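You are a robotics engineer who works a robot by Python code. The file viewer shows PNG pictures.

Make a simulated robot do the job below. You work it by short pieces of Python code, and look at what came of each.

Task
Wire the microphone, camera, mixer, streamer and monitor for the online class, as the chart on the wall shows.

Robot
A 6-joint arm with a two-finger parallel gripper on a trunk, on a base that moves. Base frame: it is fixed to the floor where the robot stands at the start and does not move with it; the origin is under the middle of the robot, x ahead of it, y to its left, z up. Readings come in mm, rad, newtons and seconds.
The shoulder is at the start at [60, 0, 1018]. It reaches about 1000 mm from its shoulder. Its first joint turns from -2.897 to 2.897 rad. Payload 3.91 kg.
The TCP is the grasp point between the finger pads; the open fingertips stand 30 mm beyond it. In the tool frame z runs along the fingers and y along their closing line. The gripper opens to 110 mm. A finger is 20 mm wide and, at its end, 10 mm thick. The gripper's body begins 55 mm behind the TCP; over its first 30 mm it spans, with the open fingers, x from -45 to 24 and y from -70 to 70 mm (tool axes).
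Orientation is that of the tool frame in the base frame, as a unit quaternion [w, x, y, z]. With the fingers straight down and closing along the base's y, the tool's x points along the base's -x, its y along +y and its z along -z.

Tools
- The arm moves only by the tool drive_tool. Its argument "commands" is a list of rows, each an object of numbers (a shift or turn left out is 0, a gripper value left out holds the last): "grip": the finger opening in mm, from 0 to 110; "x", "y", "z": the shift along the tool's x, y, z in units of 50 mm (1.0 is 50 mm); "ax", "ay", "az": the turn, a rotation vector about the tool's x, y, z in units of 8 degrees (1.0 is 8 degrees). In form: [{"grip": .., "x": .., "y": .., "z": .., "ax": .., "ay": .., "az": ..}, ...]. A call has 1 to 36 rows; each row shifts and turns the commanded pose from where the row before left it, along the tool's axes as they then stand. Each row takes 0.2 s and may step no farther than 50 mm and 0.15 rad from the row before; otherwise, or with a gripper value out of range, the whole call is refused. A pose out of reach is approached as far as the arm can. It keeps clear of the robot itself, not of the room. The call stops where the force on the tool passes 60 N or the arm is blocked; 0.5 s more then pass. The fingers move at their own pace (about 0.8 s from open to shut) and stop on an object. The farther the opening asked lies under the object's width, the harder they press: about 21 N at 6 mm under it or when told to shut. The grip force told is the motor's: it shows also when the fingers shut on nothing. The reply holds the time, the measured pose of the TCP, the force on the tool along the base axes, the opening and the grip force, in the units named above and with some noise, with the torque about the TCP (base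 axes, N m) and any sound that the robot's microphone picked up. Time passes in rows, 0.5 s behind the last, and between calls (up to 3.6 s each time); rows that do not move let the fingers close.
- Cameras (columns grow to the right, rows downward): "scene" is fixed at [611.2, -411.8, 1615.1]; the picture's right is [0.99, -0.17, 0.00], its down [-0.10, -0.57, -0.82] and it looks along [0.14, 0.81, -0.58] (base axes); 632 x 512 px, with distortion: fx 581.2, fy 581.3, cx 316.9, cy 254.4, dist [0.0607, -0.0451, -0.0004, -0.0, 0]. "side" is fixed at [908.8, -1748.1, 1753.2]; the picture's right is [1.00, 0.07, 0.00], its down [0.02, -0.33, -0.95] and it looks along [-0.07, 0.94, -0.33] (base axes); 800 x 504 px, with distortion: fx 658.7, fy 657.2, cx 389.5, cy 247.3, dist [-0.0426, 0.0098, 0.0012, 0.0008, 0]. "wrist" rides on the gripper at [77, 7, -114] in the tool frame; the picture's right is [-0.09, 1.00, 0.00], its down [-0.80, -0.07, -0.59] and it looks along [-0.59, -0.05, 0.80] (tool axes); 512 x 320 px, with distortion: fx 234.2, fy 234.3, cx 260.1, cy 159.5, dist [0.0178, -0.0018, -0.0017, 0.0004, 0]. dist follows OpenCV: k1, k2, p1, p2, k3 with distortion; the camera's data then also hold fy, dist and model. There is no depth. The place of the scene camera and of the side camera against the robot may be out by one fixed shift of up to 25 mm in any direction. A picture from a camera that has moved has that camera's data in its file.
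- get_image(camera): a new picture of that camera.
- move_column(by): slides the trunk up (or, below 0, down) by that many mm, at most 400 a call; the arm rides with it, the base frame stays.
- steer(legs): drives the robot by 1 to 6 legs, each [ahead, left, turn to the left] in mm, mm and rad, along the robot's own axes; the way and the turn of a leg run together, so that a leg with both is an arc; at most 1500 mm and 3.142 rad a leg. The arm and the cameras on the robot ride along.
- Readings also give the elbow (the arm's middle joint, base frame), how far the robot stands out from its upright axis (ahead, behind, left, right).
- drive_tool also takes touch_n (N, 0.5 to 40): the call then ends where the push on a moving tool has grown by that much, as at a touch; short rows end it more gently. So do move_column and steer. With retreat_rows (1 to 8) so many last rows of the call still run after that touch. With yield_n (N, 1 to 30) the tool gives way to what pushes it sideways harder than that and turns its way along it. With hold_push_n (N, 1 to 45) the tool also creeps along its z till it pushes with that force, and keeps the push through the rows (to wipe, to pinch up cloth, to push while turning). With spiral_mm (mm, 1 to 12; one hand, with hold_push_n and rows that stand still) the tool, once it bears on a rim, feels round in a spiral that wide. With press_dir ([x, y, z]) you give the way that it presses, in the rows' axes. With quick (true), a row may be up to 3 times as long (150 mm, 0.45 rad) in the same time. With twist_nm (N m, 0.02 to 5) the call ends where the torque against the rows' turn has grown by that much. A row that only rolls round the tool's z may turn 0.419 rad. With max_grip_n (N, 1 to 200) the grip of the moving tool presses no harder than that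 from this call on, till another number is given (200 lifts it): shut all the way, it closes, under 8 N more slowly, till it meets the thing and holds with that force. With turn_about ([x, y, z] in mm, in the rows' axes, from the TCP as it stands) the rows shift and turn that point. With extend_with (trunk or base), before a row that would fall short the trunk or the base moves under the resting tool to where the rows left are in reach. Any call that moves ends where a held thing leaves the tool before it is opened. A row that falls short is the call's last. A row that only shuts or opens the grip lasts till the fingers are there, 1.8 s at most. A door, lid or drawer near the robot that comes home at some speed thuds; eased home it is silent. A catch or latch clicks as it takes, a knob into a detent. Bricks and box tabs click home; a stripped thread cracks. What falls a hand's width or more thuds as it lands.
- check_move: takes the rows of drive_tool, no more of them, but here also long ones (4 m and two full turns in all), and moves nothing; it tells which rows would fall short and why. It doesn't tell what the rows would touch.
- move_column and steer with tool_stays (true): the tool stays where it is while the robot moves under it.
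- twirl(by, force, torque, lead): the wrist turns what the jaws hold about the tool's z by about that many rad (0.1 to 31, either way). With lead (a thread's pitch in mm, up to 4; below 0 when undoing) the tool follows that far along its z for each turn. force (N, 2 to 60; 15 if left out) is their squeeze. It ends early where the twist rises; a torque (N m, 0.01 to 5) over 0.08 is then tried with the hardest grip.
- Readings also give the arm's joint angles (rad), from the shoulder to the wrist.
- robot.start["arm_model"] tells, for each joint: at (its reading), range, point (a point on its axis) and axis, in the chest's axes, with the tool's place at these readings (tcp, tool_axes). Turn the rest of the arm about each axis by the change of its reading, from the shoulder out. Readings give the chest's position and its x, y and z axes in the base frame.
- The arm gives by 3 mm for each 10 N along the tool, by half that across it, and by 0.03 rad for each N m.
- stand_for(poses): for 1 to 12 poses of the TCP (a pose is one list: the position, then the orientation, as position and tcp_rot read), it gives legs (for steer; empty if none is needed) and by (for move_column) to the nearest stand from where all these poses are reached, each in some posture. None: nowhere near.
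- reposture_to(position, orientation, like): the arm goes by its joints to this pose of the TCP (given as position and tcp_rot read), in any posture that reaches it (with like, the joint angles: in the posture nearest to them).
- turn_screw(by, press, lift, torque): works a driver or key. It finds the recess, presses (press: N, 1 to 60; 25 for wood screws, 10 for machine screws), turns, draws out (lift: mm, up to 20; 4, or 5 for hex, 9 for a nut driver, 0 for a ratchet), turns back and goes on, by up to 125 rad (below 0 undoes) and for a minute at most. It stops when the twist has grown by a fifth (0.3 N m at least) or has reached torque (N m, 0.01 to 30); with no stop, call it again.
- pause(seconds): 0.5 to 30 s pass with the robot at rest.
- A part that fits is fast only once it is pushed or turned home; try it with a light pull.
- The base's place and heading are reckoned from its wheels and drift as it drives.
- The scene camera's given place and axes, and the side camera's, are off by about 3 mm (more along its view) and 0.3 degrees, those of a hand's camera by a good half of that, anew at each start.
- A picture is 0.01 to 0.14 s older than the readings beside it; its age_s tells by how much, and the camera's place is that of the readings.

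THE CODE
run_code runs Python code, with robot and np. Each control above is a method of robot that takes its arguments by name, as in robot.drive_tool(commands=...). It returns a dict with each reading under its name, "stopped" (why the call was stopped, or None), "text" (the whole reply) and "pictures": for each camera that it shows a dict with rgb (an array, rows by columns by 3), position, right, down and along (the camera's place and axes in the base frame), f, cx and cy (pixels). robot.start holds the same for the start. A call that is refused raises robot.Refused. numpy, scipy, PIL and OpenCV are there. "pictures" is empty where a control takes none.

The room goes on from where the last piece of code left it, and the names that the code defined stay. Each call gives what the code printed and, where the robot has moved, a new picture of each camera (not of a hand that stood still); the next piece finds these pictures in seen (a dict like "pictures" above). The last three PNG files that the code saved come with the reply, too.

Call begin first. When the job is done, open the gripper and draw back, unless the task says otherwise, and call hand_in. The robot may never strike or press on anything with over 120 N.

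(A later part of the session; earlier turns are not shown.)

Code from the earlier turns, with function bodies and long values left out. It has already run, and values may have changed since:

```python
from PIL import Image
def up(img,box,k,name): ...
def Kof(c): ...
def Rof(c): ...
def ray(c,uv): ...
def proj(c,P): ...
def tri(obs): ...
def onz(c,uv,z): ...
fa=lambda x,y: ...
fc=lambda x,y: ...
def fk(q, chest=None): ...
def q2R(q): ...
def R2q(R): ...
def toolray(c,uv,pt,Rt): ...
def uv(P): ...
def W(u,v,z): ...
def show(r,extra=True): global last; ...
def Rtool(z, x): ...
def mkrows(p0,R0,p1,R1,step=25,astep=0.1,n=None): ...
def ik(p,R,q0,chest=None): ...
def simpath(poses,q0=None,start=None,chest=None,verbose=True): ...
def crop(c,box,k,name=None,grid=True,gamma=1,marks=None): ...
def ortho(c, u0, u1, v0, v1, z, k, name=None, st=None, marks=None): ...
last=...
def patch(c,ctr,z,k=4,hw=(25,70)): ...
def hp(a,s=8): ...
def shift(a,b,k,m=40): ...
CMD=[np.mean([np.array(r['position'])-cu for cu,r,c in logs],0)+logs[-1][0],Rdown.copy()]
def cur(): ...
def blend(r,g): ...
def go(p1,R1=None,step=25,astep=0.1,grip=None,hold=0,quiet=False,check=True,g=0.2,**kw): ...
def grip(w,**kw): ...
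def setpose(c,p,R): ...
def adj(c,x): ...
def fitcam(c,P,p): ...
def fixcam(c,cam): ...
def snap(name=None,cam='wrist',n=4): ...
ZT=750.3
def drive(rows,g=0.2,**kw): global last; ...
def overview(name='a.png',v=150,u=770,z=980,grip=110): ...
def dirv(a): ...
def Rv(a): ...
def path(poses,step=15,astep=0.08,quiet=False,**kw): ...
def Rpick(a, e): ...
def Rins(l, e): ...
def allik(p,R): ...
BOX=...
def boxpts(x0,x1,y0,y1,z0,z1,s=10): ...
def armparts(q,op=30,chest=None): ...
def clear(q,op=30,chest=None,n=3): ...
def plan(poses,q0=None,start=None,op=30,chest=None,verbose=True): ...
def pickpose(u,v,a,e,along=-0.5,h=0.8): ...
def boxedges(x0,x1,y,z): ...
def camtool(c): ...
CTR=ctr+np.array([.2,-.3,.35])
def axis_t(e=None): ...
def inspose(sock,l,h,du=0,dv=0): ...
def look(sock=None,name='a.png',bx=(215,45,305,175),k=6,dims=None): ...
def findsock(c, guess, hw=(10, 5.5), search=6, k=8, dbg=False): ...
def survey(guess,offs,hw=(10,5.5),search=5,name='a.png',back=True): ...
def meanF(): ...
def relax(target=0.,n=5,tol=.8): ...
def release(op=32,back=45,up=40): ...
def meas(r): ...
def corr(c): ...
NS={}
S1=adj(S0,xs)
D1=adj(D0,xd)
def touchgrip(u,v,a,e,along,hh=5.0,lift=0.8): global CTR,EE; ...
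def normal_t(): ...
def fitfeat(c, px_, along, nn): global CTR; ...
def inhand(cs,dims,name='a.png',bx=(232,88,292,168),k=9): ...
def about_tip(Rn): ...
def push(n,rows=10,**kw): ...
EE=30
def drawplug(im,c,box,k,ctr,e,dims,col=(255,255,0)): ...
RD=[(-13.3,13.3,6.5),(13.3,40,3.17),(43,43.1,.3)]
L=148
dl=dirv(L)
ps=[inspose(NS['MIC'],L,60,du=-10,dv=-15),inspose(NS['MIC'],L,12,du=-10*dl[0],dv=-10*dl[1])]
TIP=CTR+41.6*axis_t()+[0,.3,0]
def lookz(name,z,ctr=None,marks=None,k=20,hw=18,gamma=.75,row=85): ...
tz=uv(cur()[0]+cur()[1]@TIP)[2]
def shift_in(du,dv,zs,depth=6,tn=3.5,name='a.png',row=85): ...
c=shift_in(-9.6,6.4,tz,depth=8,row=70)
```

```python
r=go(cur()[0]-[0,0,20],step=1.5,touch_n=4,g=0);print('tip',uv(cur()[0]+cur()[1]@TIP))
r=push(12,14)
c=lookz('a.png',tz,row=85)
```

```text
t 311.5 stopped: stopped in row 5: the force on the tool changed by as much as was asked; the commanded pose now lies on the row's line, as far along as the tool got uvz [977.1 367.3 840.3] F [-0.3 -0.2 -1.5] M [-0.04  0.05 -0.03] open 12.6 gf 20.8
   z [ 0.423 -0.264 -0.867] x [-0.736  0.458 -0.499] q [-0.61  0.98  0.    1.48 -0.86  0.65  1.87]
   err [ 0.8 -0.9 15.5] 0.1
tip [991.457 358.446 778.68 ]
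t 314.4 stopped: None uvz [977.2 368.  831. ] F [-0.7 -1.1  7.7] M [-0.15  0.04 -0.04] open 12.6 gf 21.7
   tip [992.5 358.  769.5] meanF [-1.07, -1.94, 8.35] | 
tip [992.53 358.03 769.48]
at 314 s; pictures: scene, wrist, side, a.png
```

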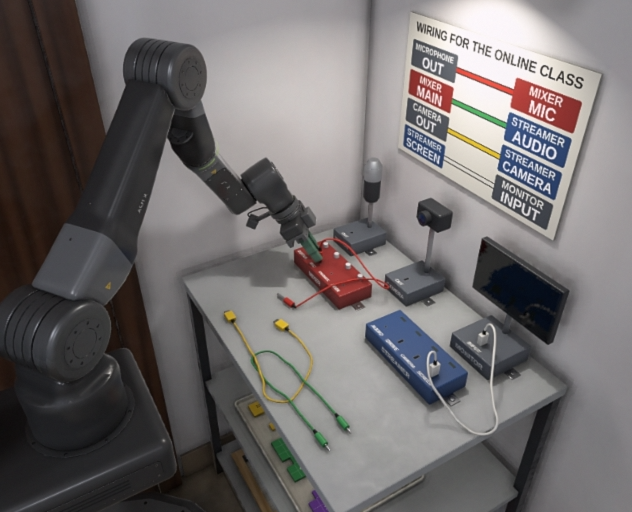

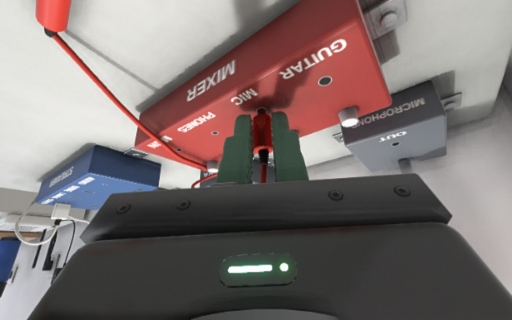

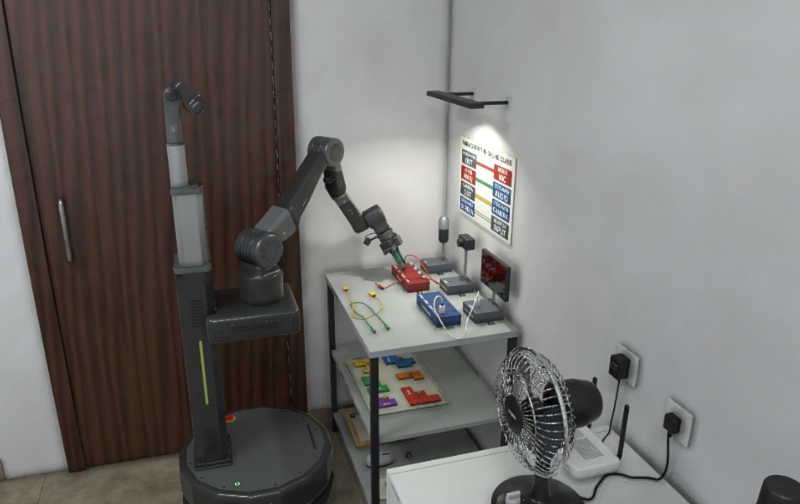

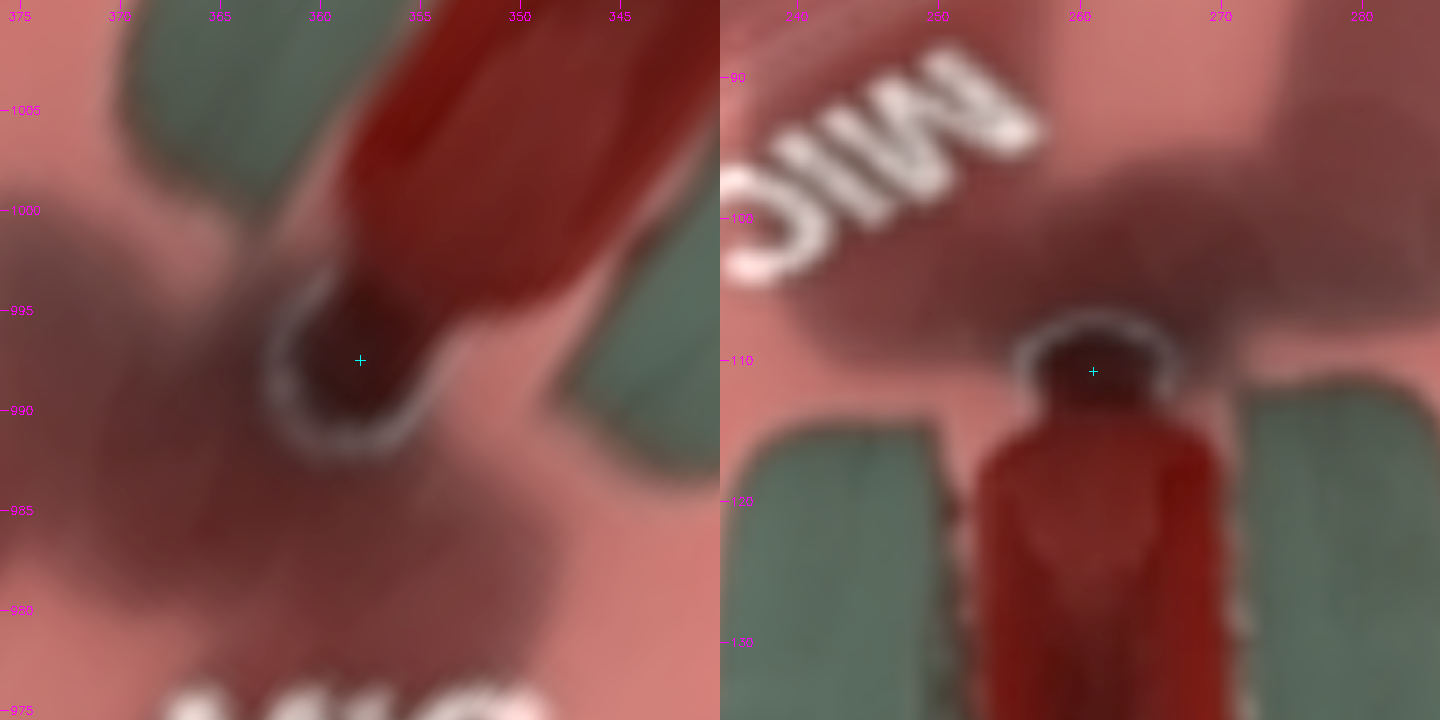

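```python
r=push(14,14)
c=lookz('a.png',tz,row=85)
```

```text
t 317.4 stopped: None uvz [977.4 367.3 823.7] F [-2.1 -3.3 12.9] M [-0.18 -0.06 -0.04] open 12.6 gf 21.2
   >> heard: snap
   tip [993.  357.3 762.3] meanF [0.19, -2.6, 10.81] | heard: snap
tip [992.98 357.32 762.26]
at 317 s; pictures: scene, wrist, side, a.png
```

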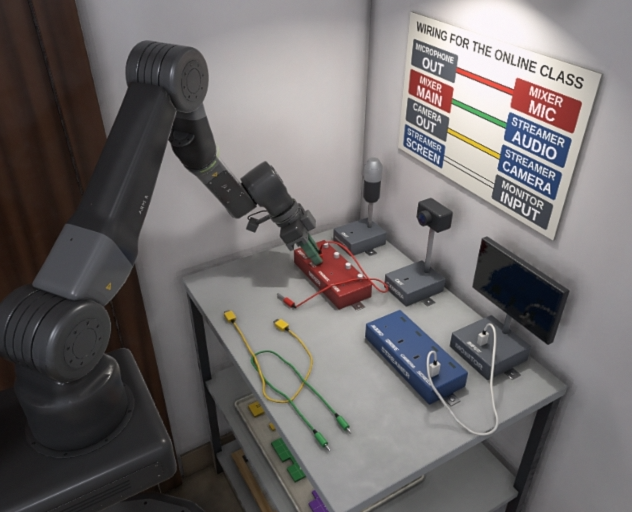

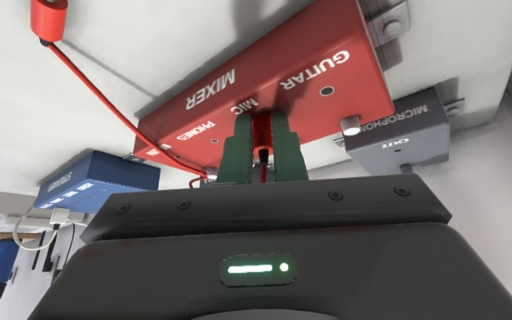

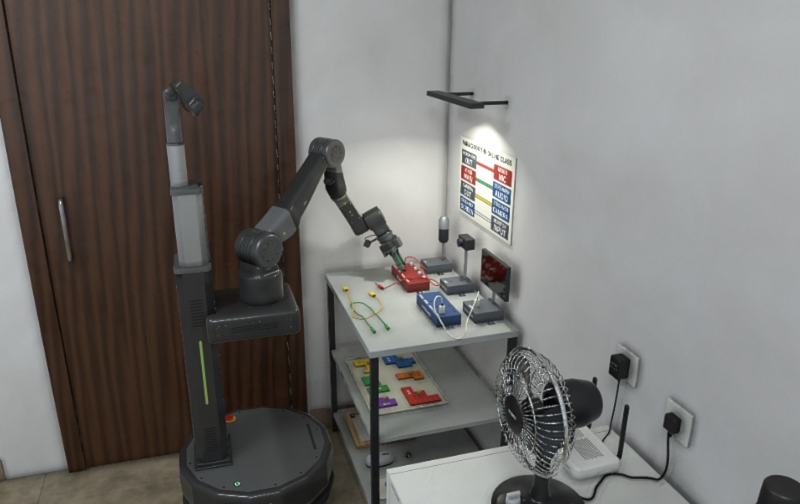

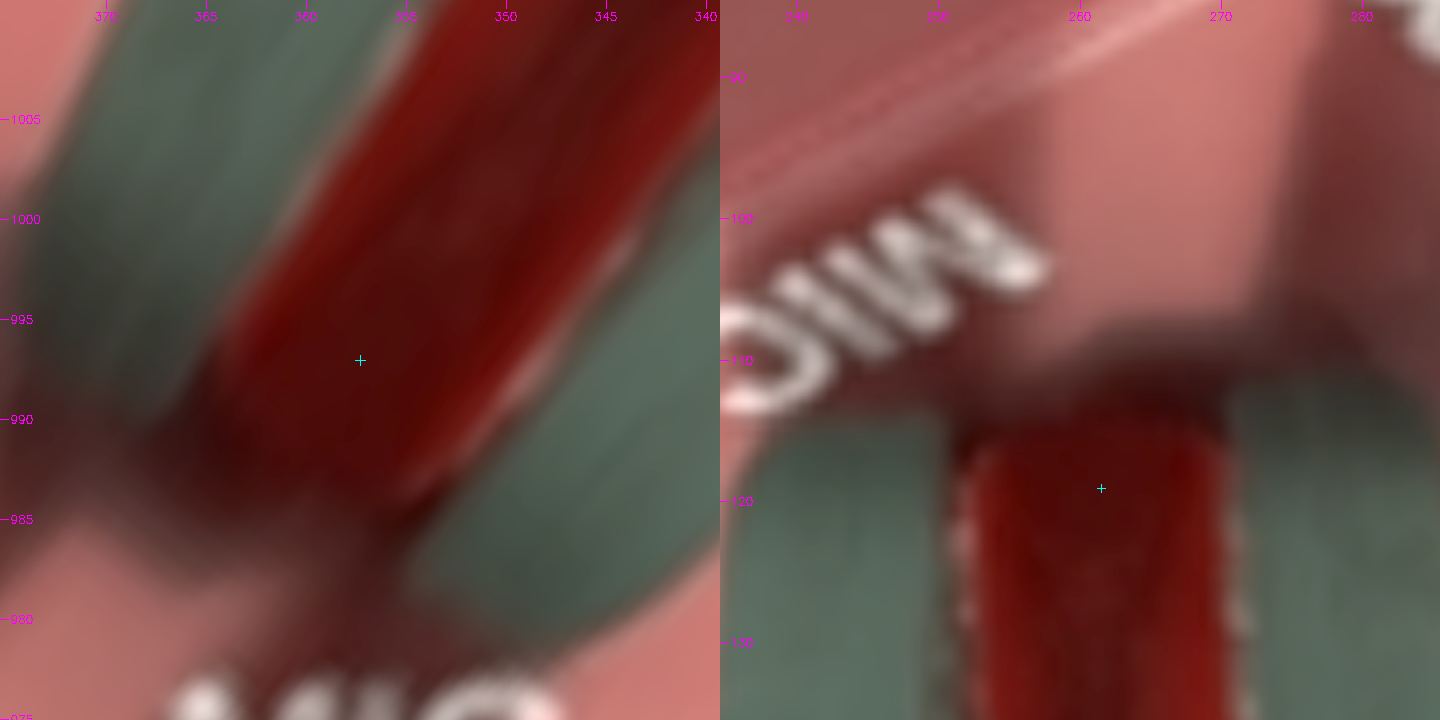

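```python
def finish(op=28,back=(0,0,0),back2=None):
    relax(0);relax(-3,n=3)
    go(cur()[0]-[0,0,2.0],g=0,quiet=True,check=False);print('   F',meanF().round(1))
    relax(0.5,n=2)
    grip(op);CMD[0],CMD[1]=meas(last)
    p,R=cur();ps=[(p+W(*back),R)]+([(p+W(*back2),R)] if back2 else [])
    print(plan(ps,op=op)[::2]);path(ps,step=6,touch_n=3)
    return snap('rel',n=6)
c=finish(28,(-17,10,40),(-40,10,75))
crop(c,(190,10,330,150),6,'a.png',gamma=.8)
c=snap(cam='scene');crop(c,(240,200,440,360),5,'b.png')
```

```text
F [-1.9 -2.5 12.3] z 823.7
   F [-1.9 -1.6  8.3] z 823.8
   F [-0.6  0.   3.4] z 823.8
   F [-0.6  0.3  3.9] z 823.8
   F [-1.2 -0.8  1.6] z 823.9
   F [ 1.4 -1.3 -0.6] z 823.8
   F [ 1.6 -2.  -0.1] z 823.8
   F [ 3.4 -0.1 -2. ] z 823.8
   F [ 3.1 -0.7  2.4]
   F [ 3.1 -0.5  2. ] z 823.8
   F [ 0.  -1.1  2.7] z 823.8
t 327.6 stopped: None uvz [977.5 368.3 822.6] F [0.1 0.3 0.9] M [0.01 0.03 0.02] open 27.7 gf 0.0
  q [-0.65  0.93  1.51 -0.82  0.68  1.85] jump 0.04 marg 1.09 err 0.0 min (26, 'wrist', 'wallleft') end [(26, 'wrist', 'wallleft'), (32, 'forearm', 'wallleft')]
  q [-0.68  0.84  1.56 -0.79  0.72  1.83] jump 0.05 marg 1.09 err 0.0 min (24, 'wrist', 'wallleft') end [(24, 'wrist', 'wallleft'), (31, 'forearm', 'wallleft')]
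(np.True_, 24)
t 331.6 stopped: None uvz [936.8 376.  897.7] F [ 0.4 -0.1  0.7] M [0.02 0.   0.04] open 27.7 gf 0.0
   z [ 0.421 -0.265 -0.868] x [-0.737  0.458 -0.497] q [-0.68  0.83  0.    1.57 -0.79  0.72  1.84]
at 332 s; pictures: scene, wrist, side, a.png, b.png
```

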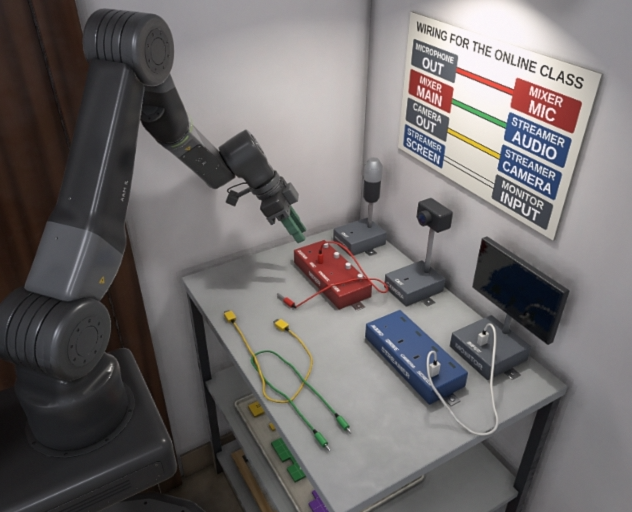

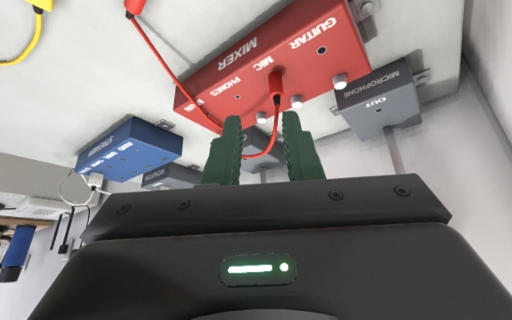

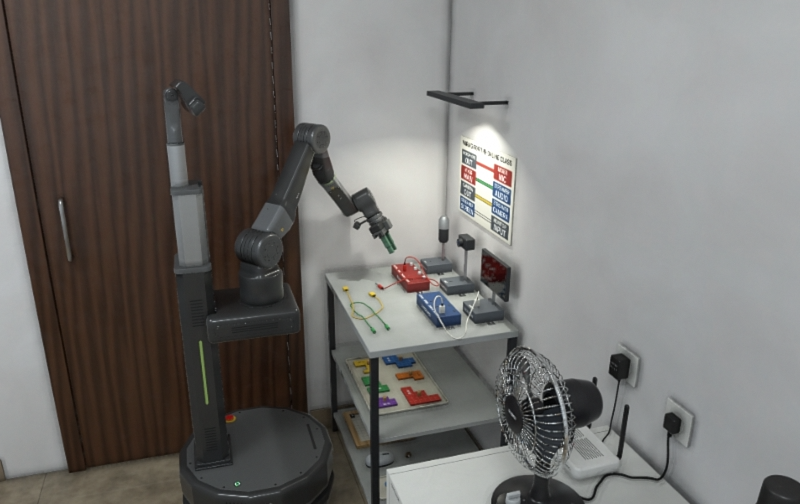

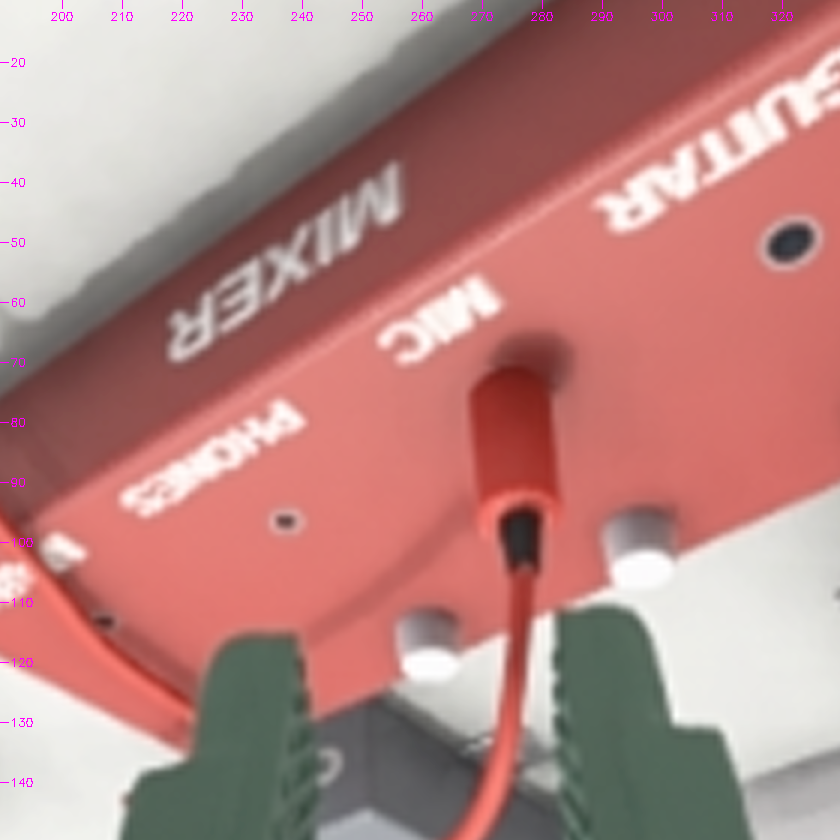

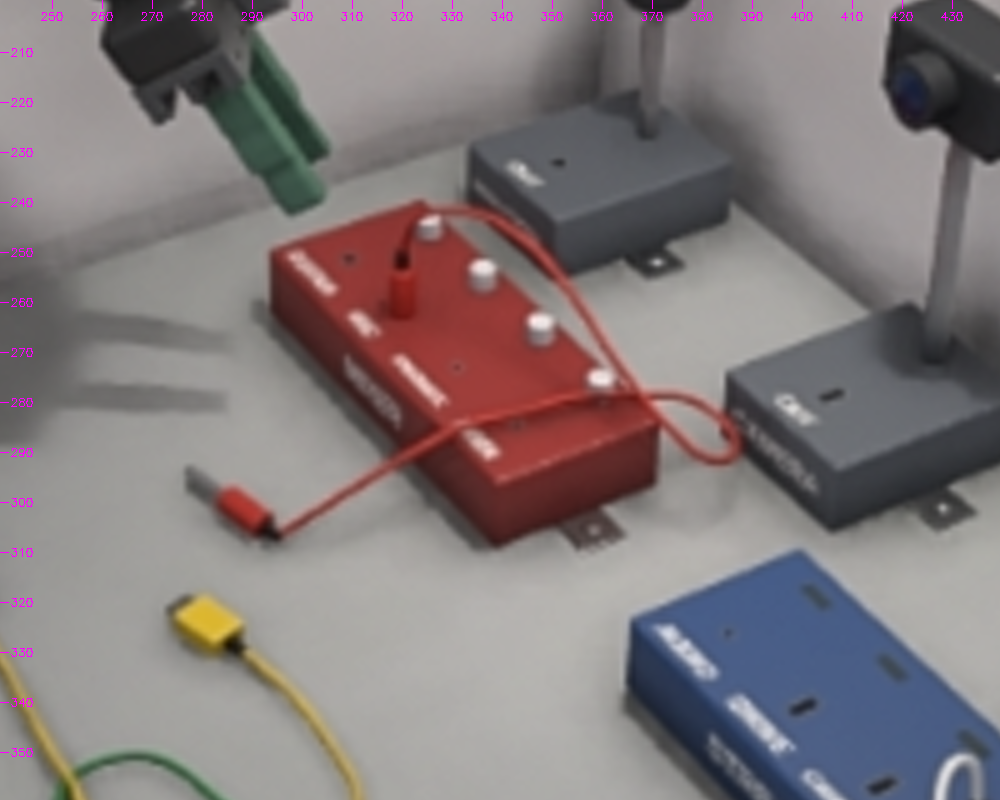

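```python
BOX['rplug1']=(984,1002,348,366,791,850)
ps=[(W(880,310,930),Rv(-30)),(W(862,262,850),Rv(-85))]
print(plan(ps)[::2]);path(ps,step=20,astep=.12)
c=snap('r2a');ortho(c,810,940,220,345,ZT+6.5,7,'a.png')
```

```text
q [-0.48  0.68  1.51  0.    0.95  1.  ] jump 0.16 marg 1.05 err 0.0 min (33, 'wrist', 'wallleft') end [(97, 'wrist', 'wallleft'), (110, 'forearm', 'wallleft')]
  q [-0.41  0.78  1.65  0.    0.71  1.89] jump 0.09 marg 1.00 err 0.0 min (85, 'fingers', 'mixer') end [(85, 'fingers', 'mixer'), (100, 'fingers', 'table')]
(np.True_, 33)
t 335.3 stopped: None uvz [864.2 261.9 851.2] F [ 0.7  0.1 -0.2] M [-0.01  0.   -0.01] open 27.7 gf 0.1
   z [ 0.001  0.006 -1.   ] x [-0.087  0.996  0.006] q [-0.41  0.78  0.    1.65  0.    0.71  1.89]
at 335 s; pictures: scene, wrist, side, a.png
```

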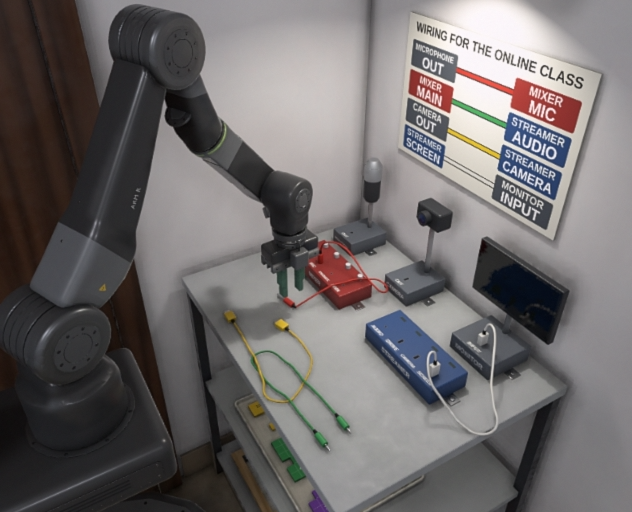

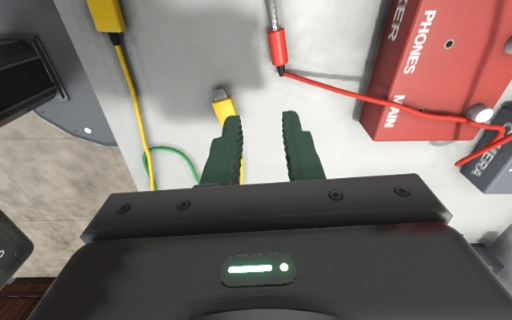

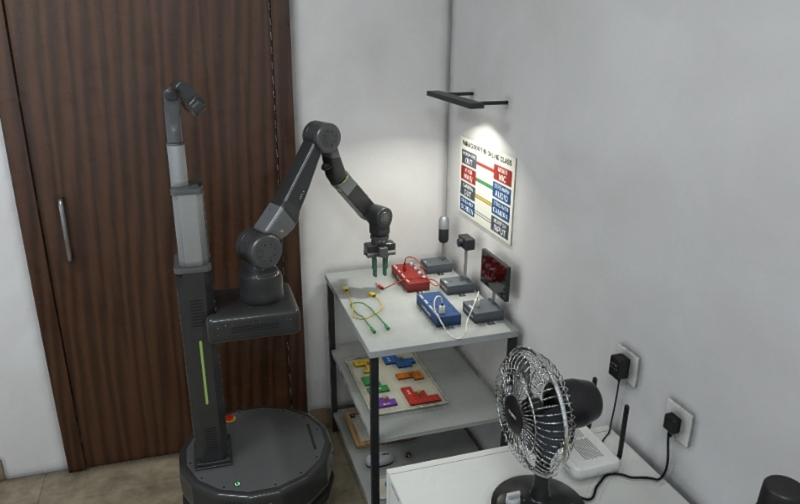

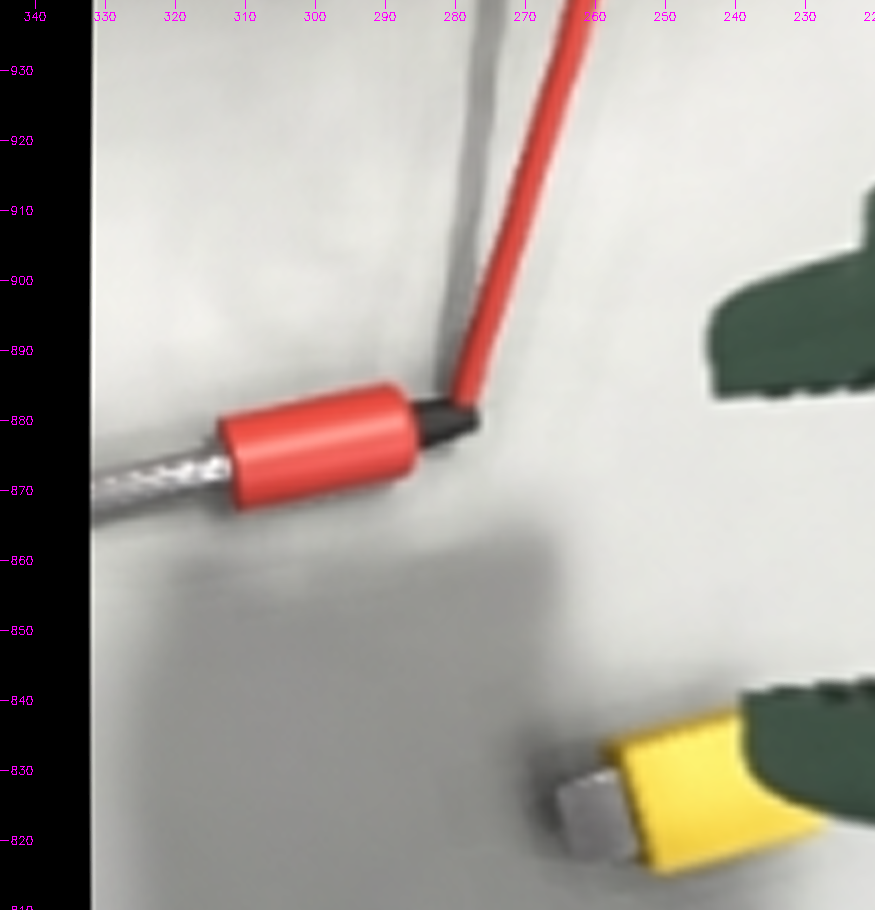

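```python
for zz in (900,1200):
    o,d=ray(S1,(369.5,100));o2,d2=ray(D1,(449,120))
    A=np.array([d[:2],-d2[:2]]).T;t=np.linalg.solve(A,(o2-o)[:2]);
print('room corner',uv(o+t[0]*d))
E0=32
pp,Rp=pickpose(876.5,300,101,E0,1.5)
ps=[(pp+[0,0,55],Rp),(pp,Rp)];print(plan(ps)[::2])
go(pp+[0,0,55],Rp,grip=23,quiet=True)
go(pp+[0,0,16],Rp,step=6,touch_n=4)
c=snap('r2c');ortho(c,845,910,270,350,ZT+6.5,10,'a.png',marks=[(876.5,300)])
```

```text
room corner [1227.937  519.774 1086.531]
  q [-0.01  1.04  1.38  1.06  1.27  0.75] jump 0.15 marg 0.73 err 0.0 min (48, 'hand', 'mixer') end [(48, 'hand', 'mixer'), (53, 'fingers', 'mixer')]
  q [-0.01  1.16  1.34  1.08  1.23  0.67] jump 0.04 marg 0.75 err 0.0 min (13, 'hand', 'mixer') end [(13, 'hand', 'mixer'), (16, 'fingers', 'table')]
(np.True_, 13)
t 340.0 stopped: None uvz [880.4 280.8 792.5] F [ 0.4  0.  -0.1] M [-0.01  0.    0.  ] open 22.6 gf 0.1
   z [-0.16   0.835 -0.527] x [-0.101  0.517  0.85 ] q [-0.01  1.12  0.    1.36  1.08  1.24  0.69]
   err [ 0.4 -0.9  1. ] 0.27
at 340 s; pictures: scene, wrist, side, a.png
```

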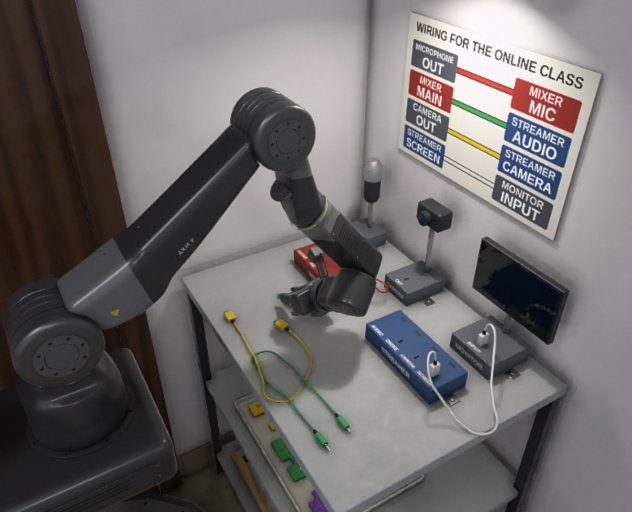

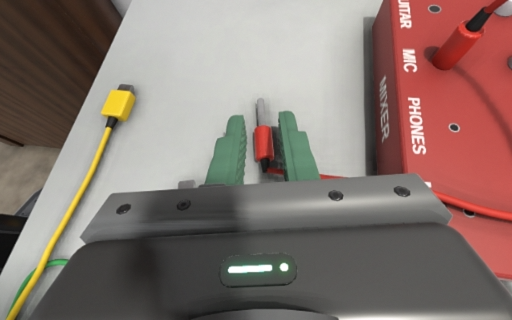

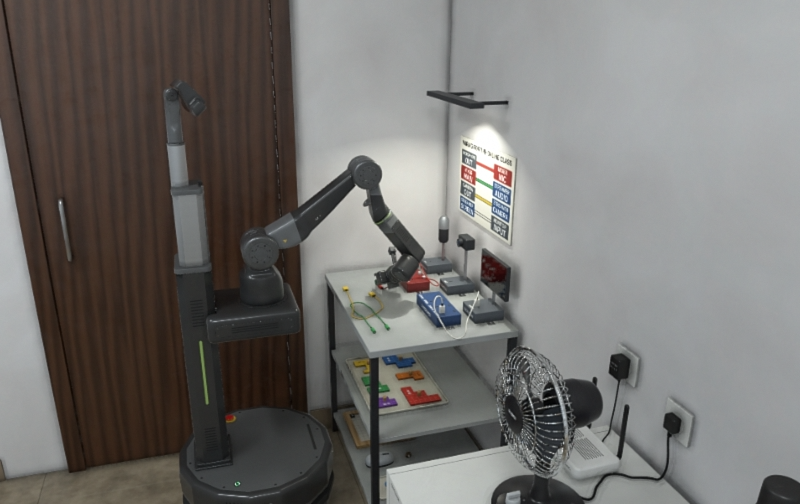

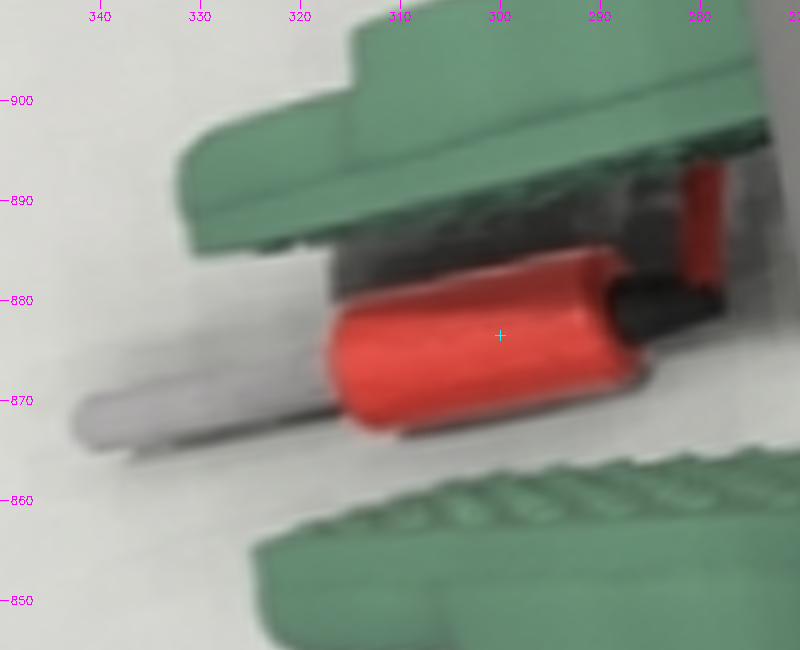

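```python
c1=touchgrip(876,301,101.5,E0,1.0,hh=6.5)
go(cur()[0]+W(0,0,35),step=8)
c2=snap('h2',n=6)
inhand([c1,c2],RD,bx=(232,75,292,168),k=9)
```

```text
t 343.3 stopped: stopped in row 7: the force on the tool changed by as much as was asked; the commanded pose now lies on the row's line, as far along as the tool got uvz [878.9 282.2 774.1] F [-0.7  1.6  1.7] M [ 0.1   0.04 -0.04] open 22.6 gf 0.1
   z [-0.166  0.835 -0.524] x [-0.104  0.514  0.852] q [-0.01  1.16  0.    1.35  1.09  1.24  0.66]
   err [-0.9 -0.1  1.6] 0.44
corner z 749.7314544475418
t 344.4 stopped: None uvz [880.4 282.9 774. ] F [-1.   0.8 -0.7] M [0.02 0.03 0.02] open 12.8 gf 20.9
EE 31.923209304751577 CTR [-5.691  0.    26.137]
t 345.7 stopped: None uvz [878.  281.8 810.1] F [-0.  -0.4  0.8] M [-0.03 -0.02 -0.02] open 12.8 gf 21.3
   z [-0.166  0.834 -0.527] x [-0.103  0.517  0.85 ] q [-0.01  1.08  0.    1.38  1.07  1.26  0.71]
   err [-1.7 -0.5  0.2] 0.26
at 346 s; pictures: scene, wrist, side, a.png
```

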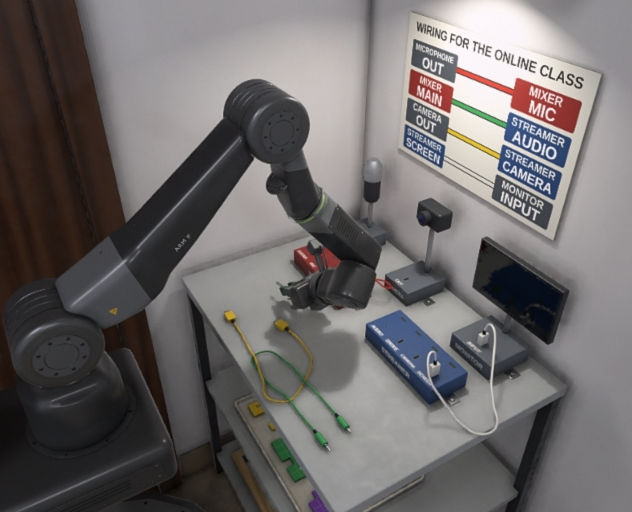

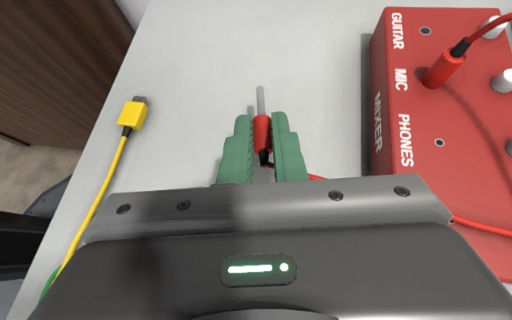

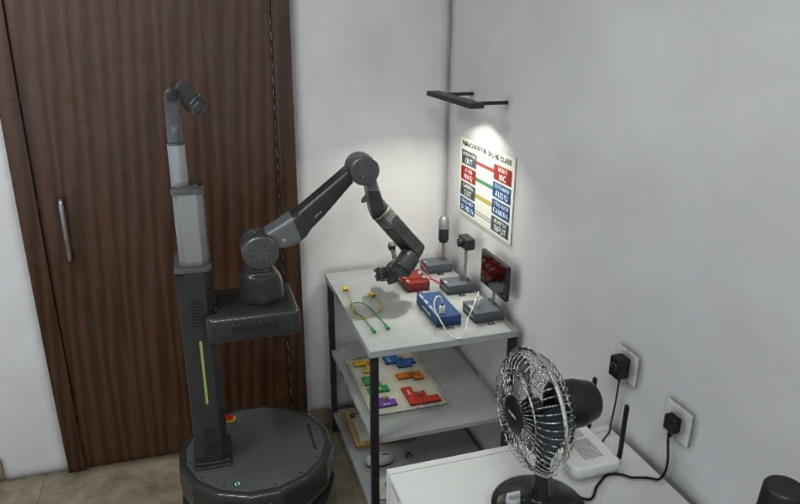

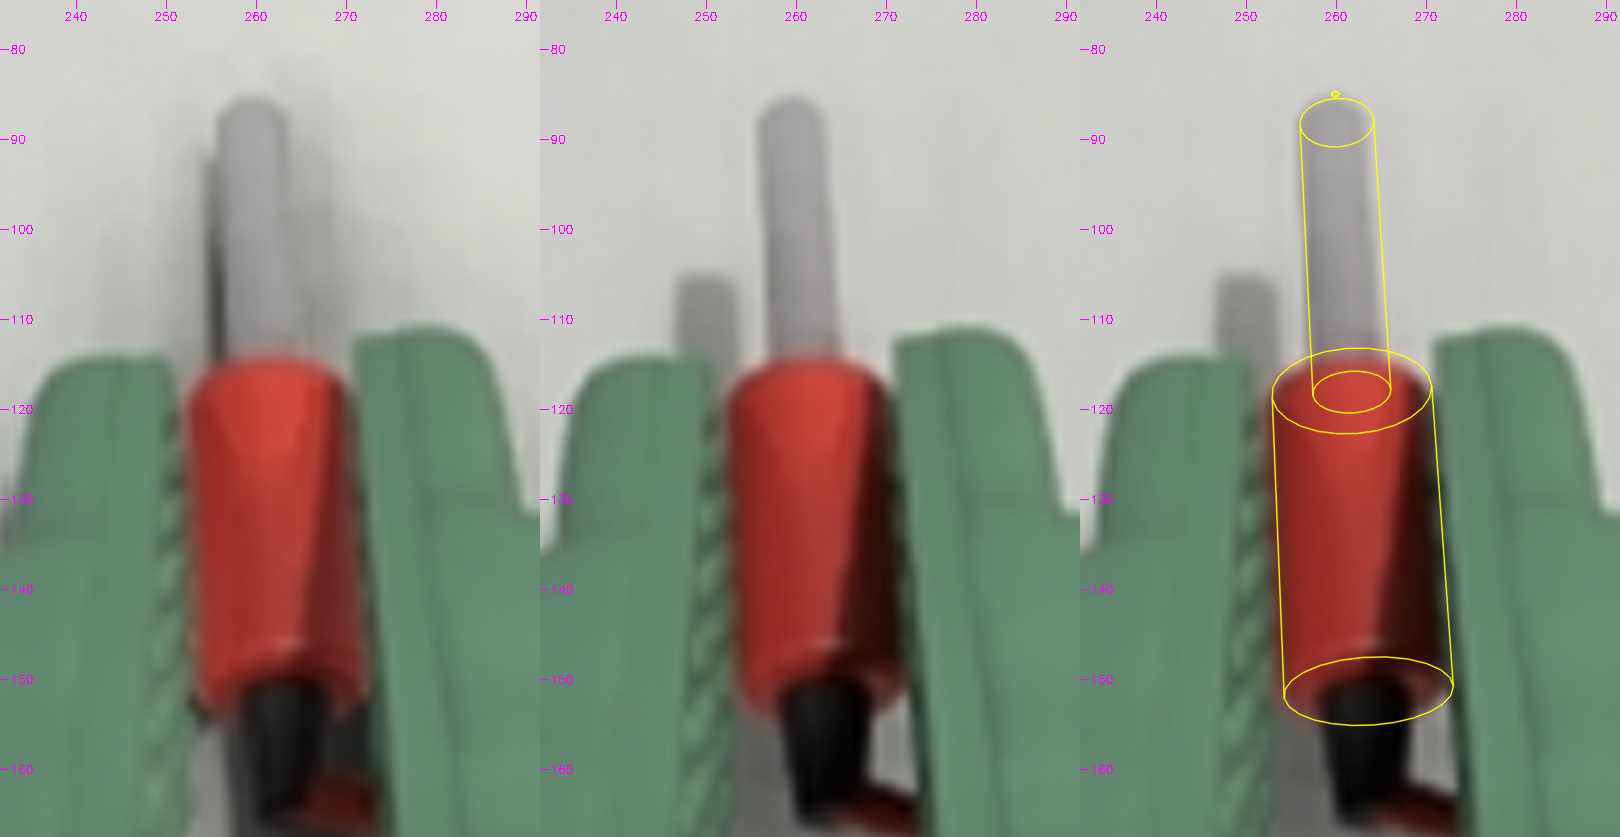

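```python
fitfeat(c2,(259.5,85.3),43,0);TIP=CTR+41.6*axis_t();print(TIP)
ps=[(cur()[0]+W(0,0,110),cur()[1]),(W(900,300,1080),Rv(-70)),(W(850,340,1080),Rv(20)),(W(780,400,1000),Rv(25))]
print(plan(ps)[::2]);path(ps[:2],step=12,astep=.07,touch_n=5)
c=snap(cam='scene');crop(c,(200,120,460,400),3.6,'a.png')
```

```text
shift [-0.241 -0.298] CTR [-5.818 -0.298 25.932]
[16.179 -0.298 61.241]
  q [-0.02  0.85  1.41  1.03  1.35  0.89] jump 0.05 marg 0.65 err 0.0 min (49, 'hand', 'mixer') end [(115, 'fingers', 'rplug1'), (127, 'fingers', 'mixer')]
  q [-0.45  0.52  1.28 -0.    1.34  1.67] jump 0.10 marg 0.67 err 0.0 min (106, 'wrist', 'wallleft') end [(106, 'wrist', 'wallleft'), (114, 'camera', 'wallleft')]
  q [-0.57  0.45  1.38 -0.    1.31  0.22] jump 0.09 marg 0.67 err 0.0 min (71, 'wrist', 'wallleft') end [(71, 'wrist', 'wallleft'), (83, 'forearm', 'wallleft')]
  q [-0.77  0.48  1.59 -0.    1.07  0.33] jump 0.05 marg 0.75 err 0.0 min (20, 'wrist', 'wallleft') end [(20, 'wrist', 'wallleft'), (31, 'forearm', 'wallleft')]
(np.True_, 20)
t 356.9 stopped: None uvz [ 900.6  300.2 1080. ] F [ 0.5  0.2 -0.2] M [-0.   -0.04  0.01] open 12.9 gf 20.9
   z [ 0.001 -0.001 -1.   ] x [-0.346  0.938 -0.002] q [-0.45  0.52  0.    1.28 -0.    1.34  1.66]
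at 357 s; pictures: scene, wrist, side, a.png
```

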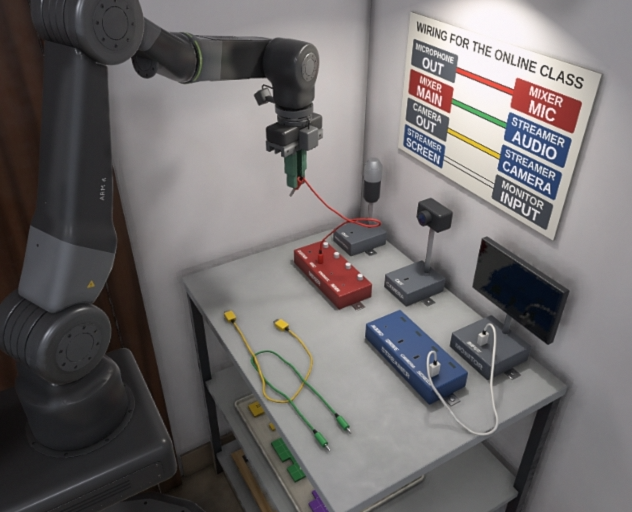

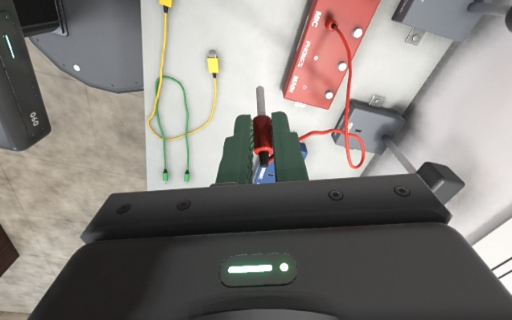

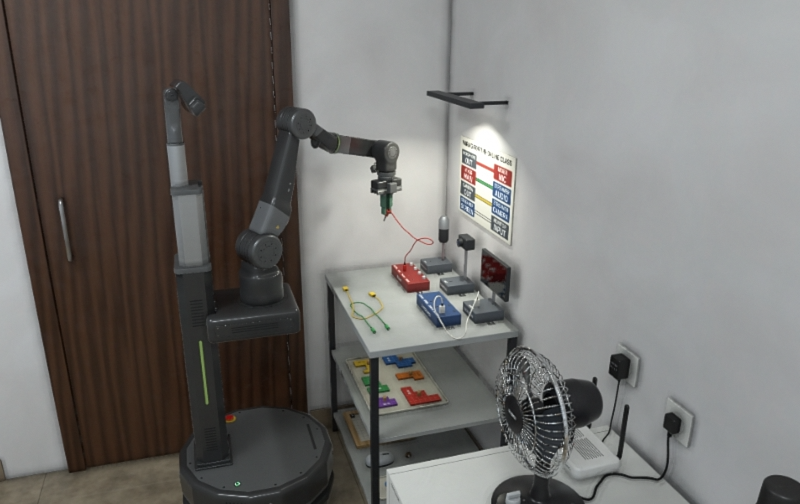

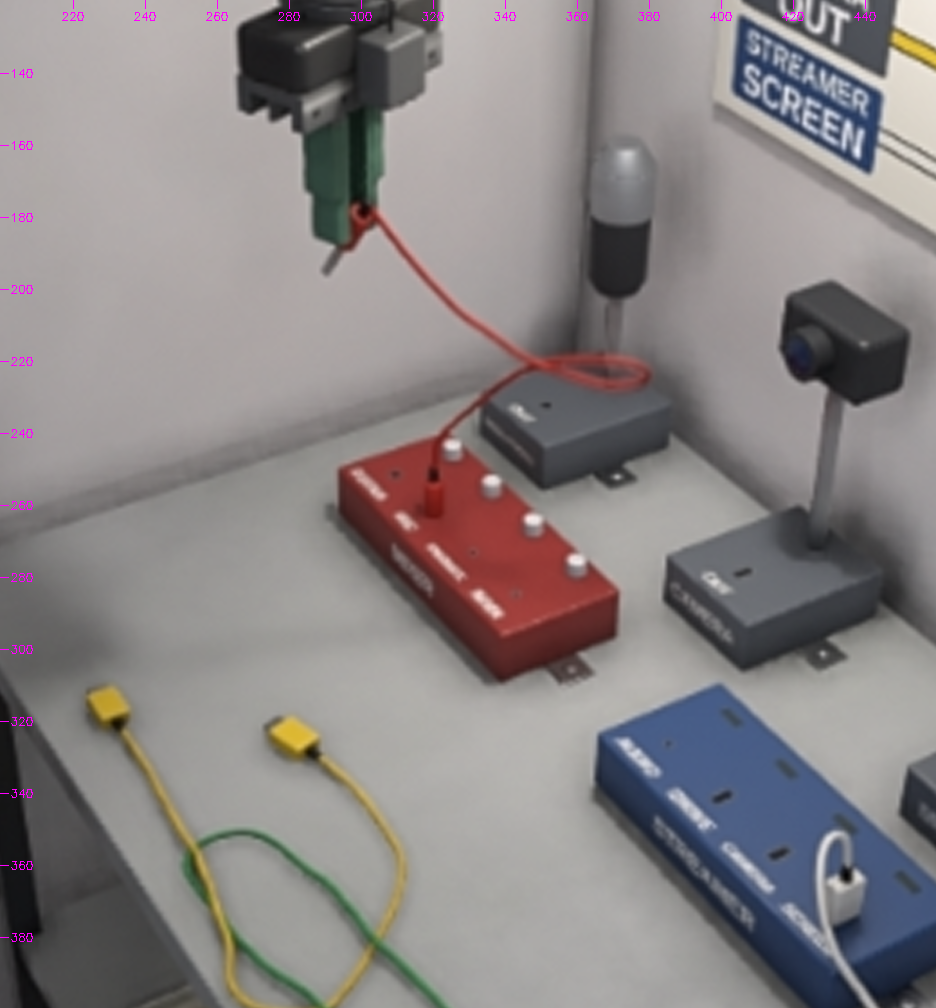

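```python
L=205
ps=[(W(860,340,1060),Rv(20)),(W(850,385,1000),Rv(25))]
print(plan(ps)[::2]);path(ps,step=12,astep=.07,touch_n=5)
c=snap(cam='scene');crop(c,(200,120,460,400),3.6,'a.png')
ps=[(W(960,400,970),Rins(L,EE)),inspose(NS['MOUT'],L,60,du=-25,dv=-10),inspose(NS['MOUT'],L,10,du=8,dv=4),inspose(NS['MOUT'],L,-29)]
print(plan(ps,op=13)[::2])
```

```text
q [-0.56  0.49  1.38  0.    1.27  0.21] jump 0.09 marg 0.67 err 0.0 min (70, 'wrist', 'wallleft') end [(70, 'wrist', 'wallleft'), (83, 'forearm', 'wallleft')]
  q [-0.64  0.58  1.43  0.    1.13  0.2 ] jump 0.04 marg 0.78 err 0.0 min (29, 'wrist', 'wallleft') end [(29, 'wrist', 'wallleft'), (41, 'forearm', 'wallleft')]
(np.True_, 29)
t 365.2 stopped: None uvz [ 851.1  386.2 1000.4] F [ 0.5 -0.2 -0.4] M [-0.02 -0.    0.01] open 12.9 gf 20.7
   z [-0.004 -0.006 -1.   ] x [-0.905 -0.425  0.006] q [-0.64  0.59  0.    1.42 -0.    1.13  0.2 ]
  q [-0.58  0.67  1.53 -0.19  0.39  0.29] jump 0.13 marg 0.99 err 0.0 min (34, 'wrist', 'wallleft') end [(63, 'wrist', 'wallleft'), (74, 'forearm', 'wallleft')]
  q [-0.48  0.96  1.12 -0.04  0.5   0.07] jump 0.08 marg 1.09 err 0.0 min (45, 'wrist', 'wallleft') end [(45, 'wrist', 'wallleft'), (58, 'forearm', 'wallleft')]
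  q [-0.48  1.11  0.98 -0.04  0.49  0.07] jump 0.05 marg 0.95 err 0.0 min (24, 'fingers', 'mic') end [(24, 'fingers', 'mic'), (31, 'hand', 'mic')]
  q [-0.48  1.15  1.02 -0.05  0.41  0.08] jump 0.04 marg 0.91 err 0.0 min (3, 'camera', 'rplug1') end [(3, 'camera', 'rplug1'), (25, 'fingers', 'micbase')]
(np.True_, 3)
at 365 s; pictures: scene, wrist, side, a.png
```

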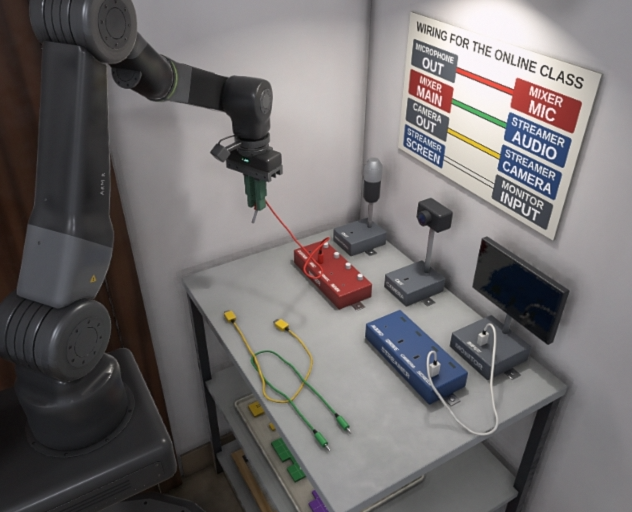

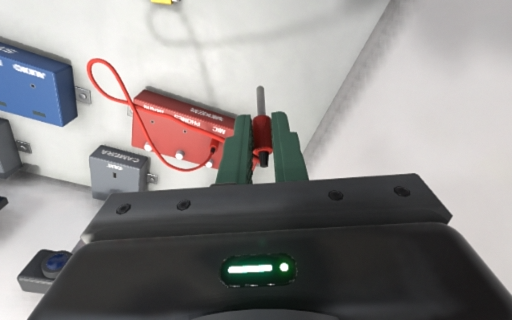

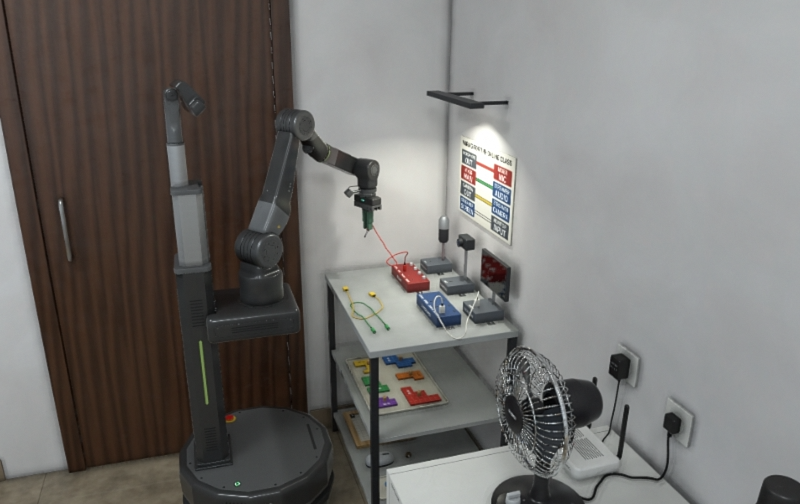

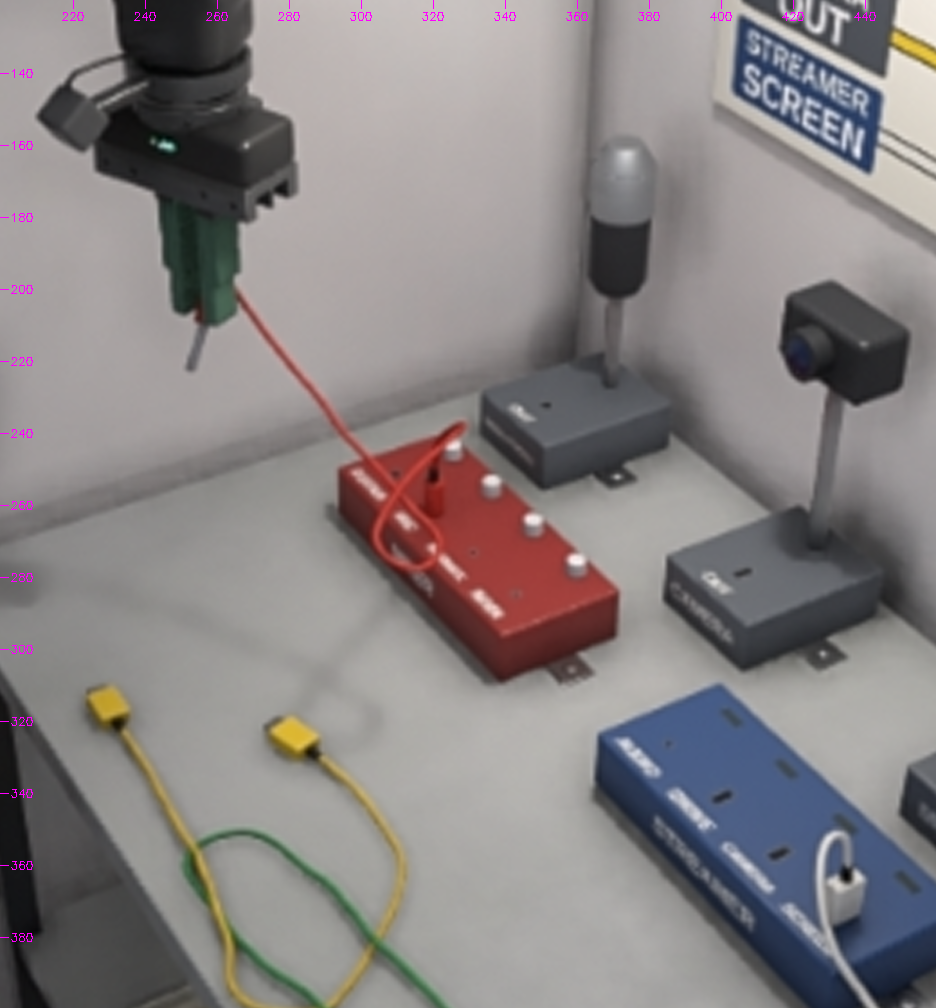

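```python
L=215
ps=[(W(930,430,950),Rins(L,EE)),(W(1040,440,930),Rins(L,EE))]
print(plan(ps,op=13)[::2]);path(ps,step=12,astep=.07,touch_n=5)
c=snap(cam='scene');crop(c,(200,120,460,400),3.6,'a.png')
```

```text
q [-0.63  0.68  1.56 -0.02  0.35  0.03] jump 0.14 marg 1.00 err 0.0 min (31, 'wrist', 'wallleft') end [(46, 'wrist', 'wallleft'), (53, 'hand', 'wallleft')]
  q [-0.53  0.88  1.2   0.09  0.51 -0.15] jump 0.08 marg 1.16 err 0.0 min (30, 'wrist', 'wallleft') end [(30, 'wrist', 'wallleft'), (43, 'forearm', 'wallleft')]
(np.True_, 30)
t 374.4 stopped: None uvz [1040.   439.7  927.2] F [ 0.4  0.1 -1. ] M [-0.   -0.04  0.01] open 12.9 gf 21.0
   z [ 0.434  0.301 -0.849] x [-0.695 -0.488 -0.528] q [-0.53  0.88  0.    1.2   0.09  0.5  -0.15]
at 374 s; pictures: scene, wrist, side, a.png
```

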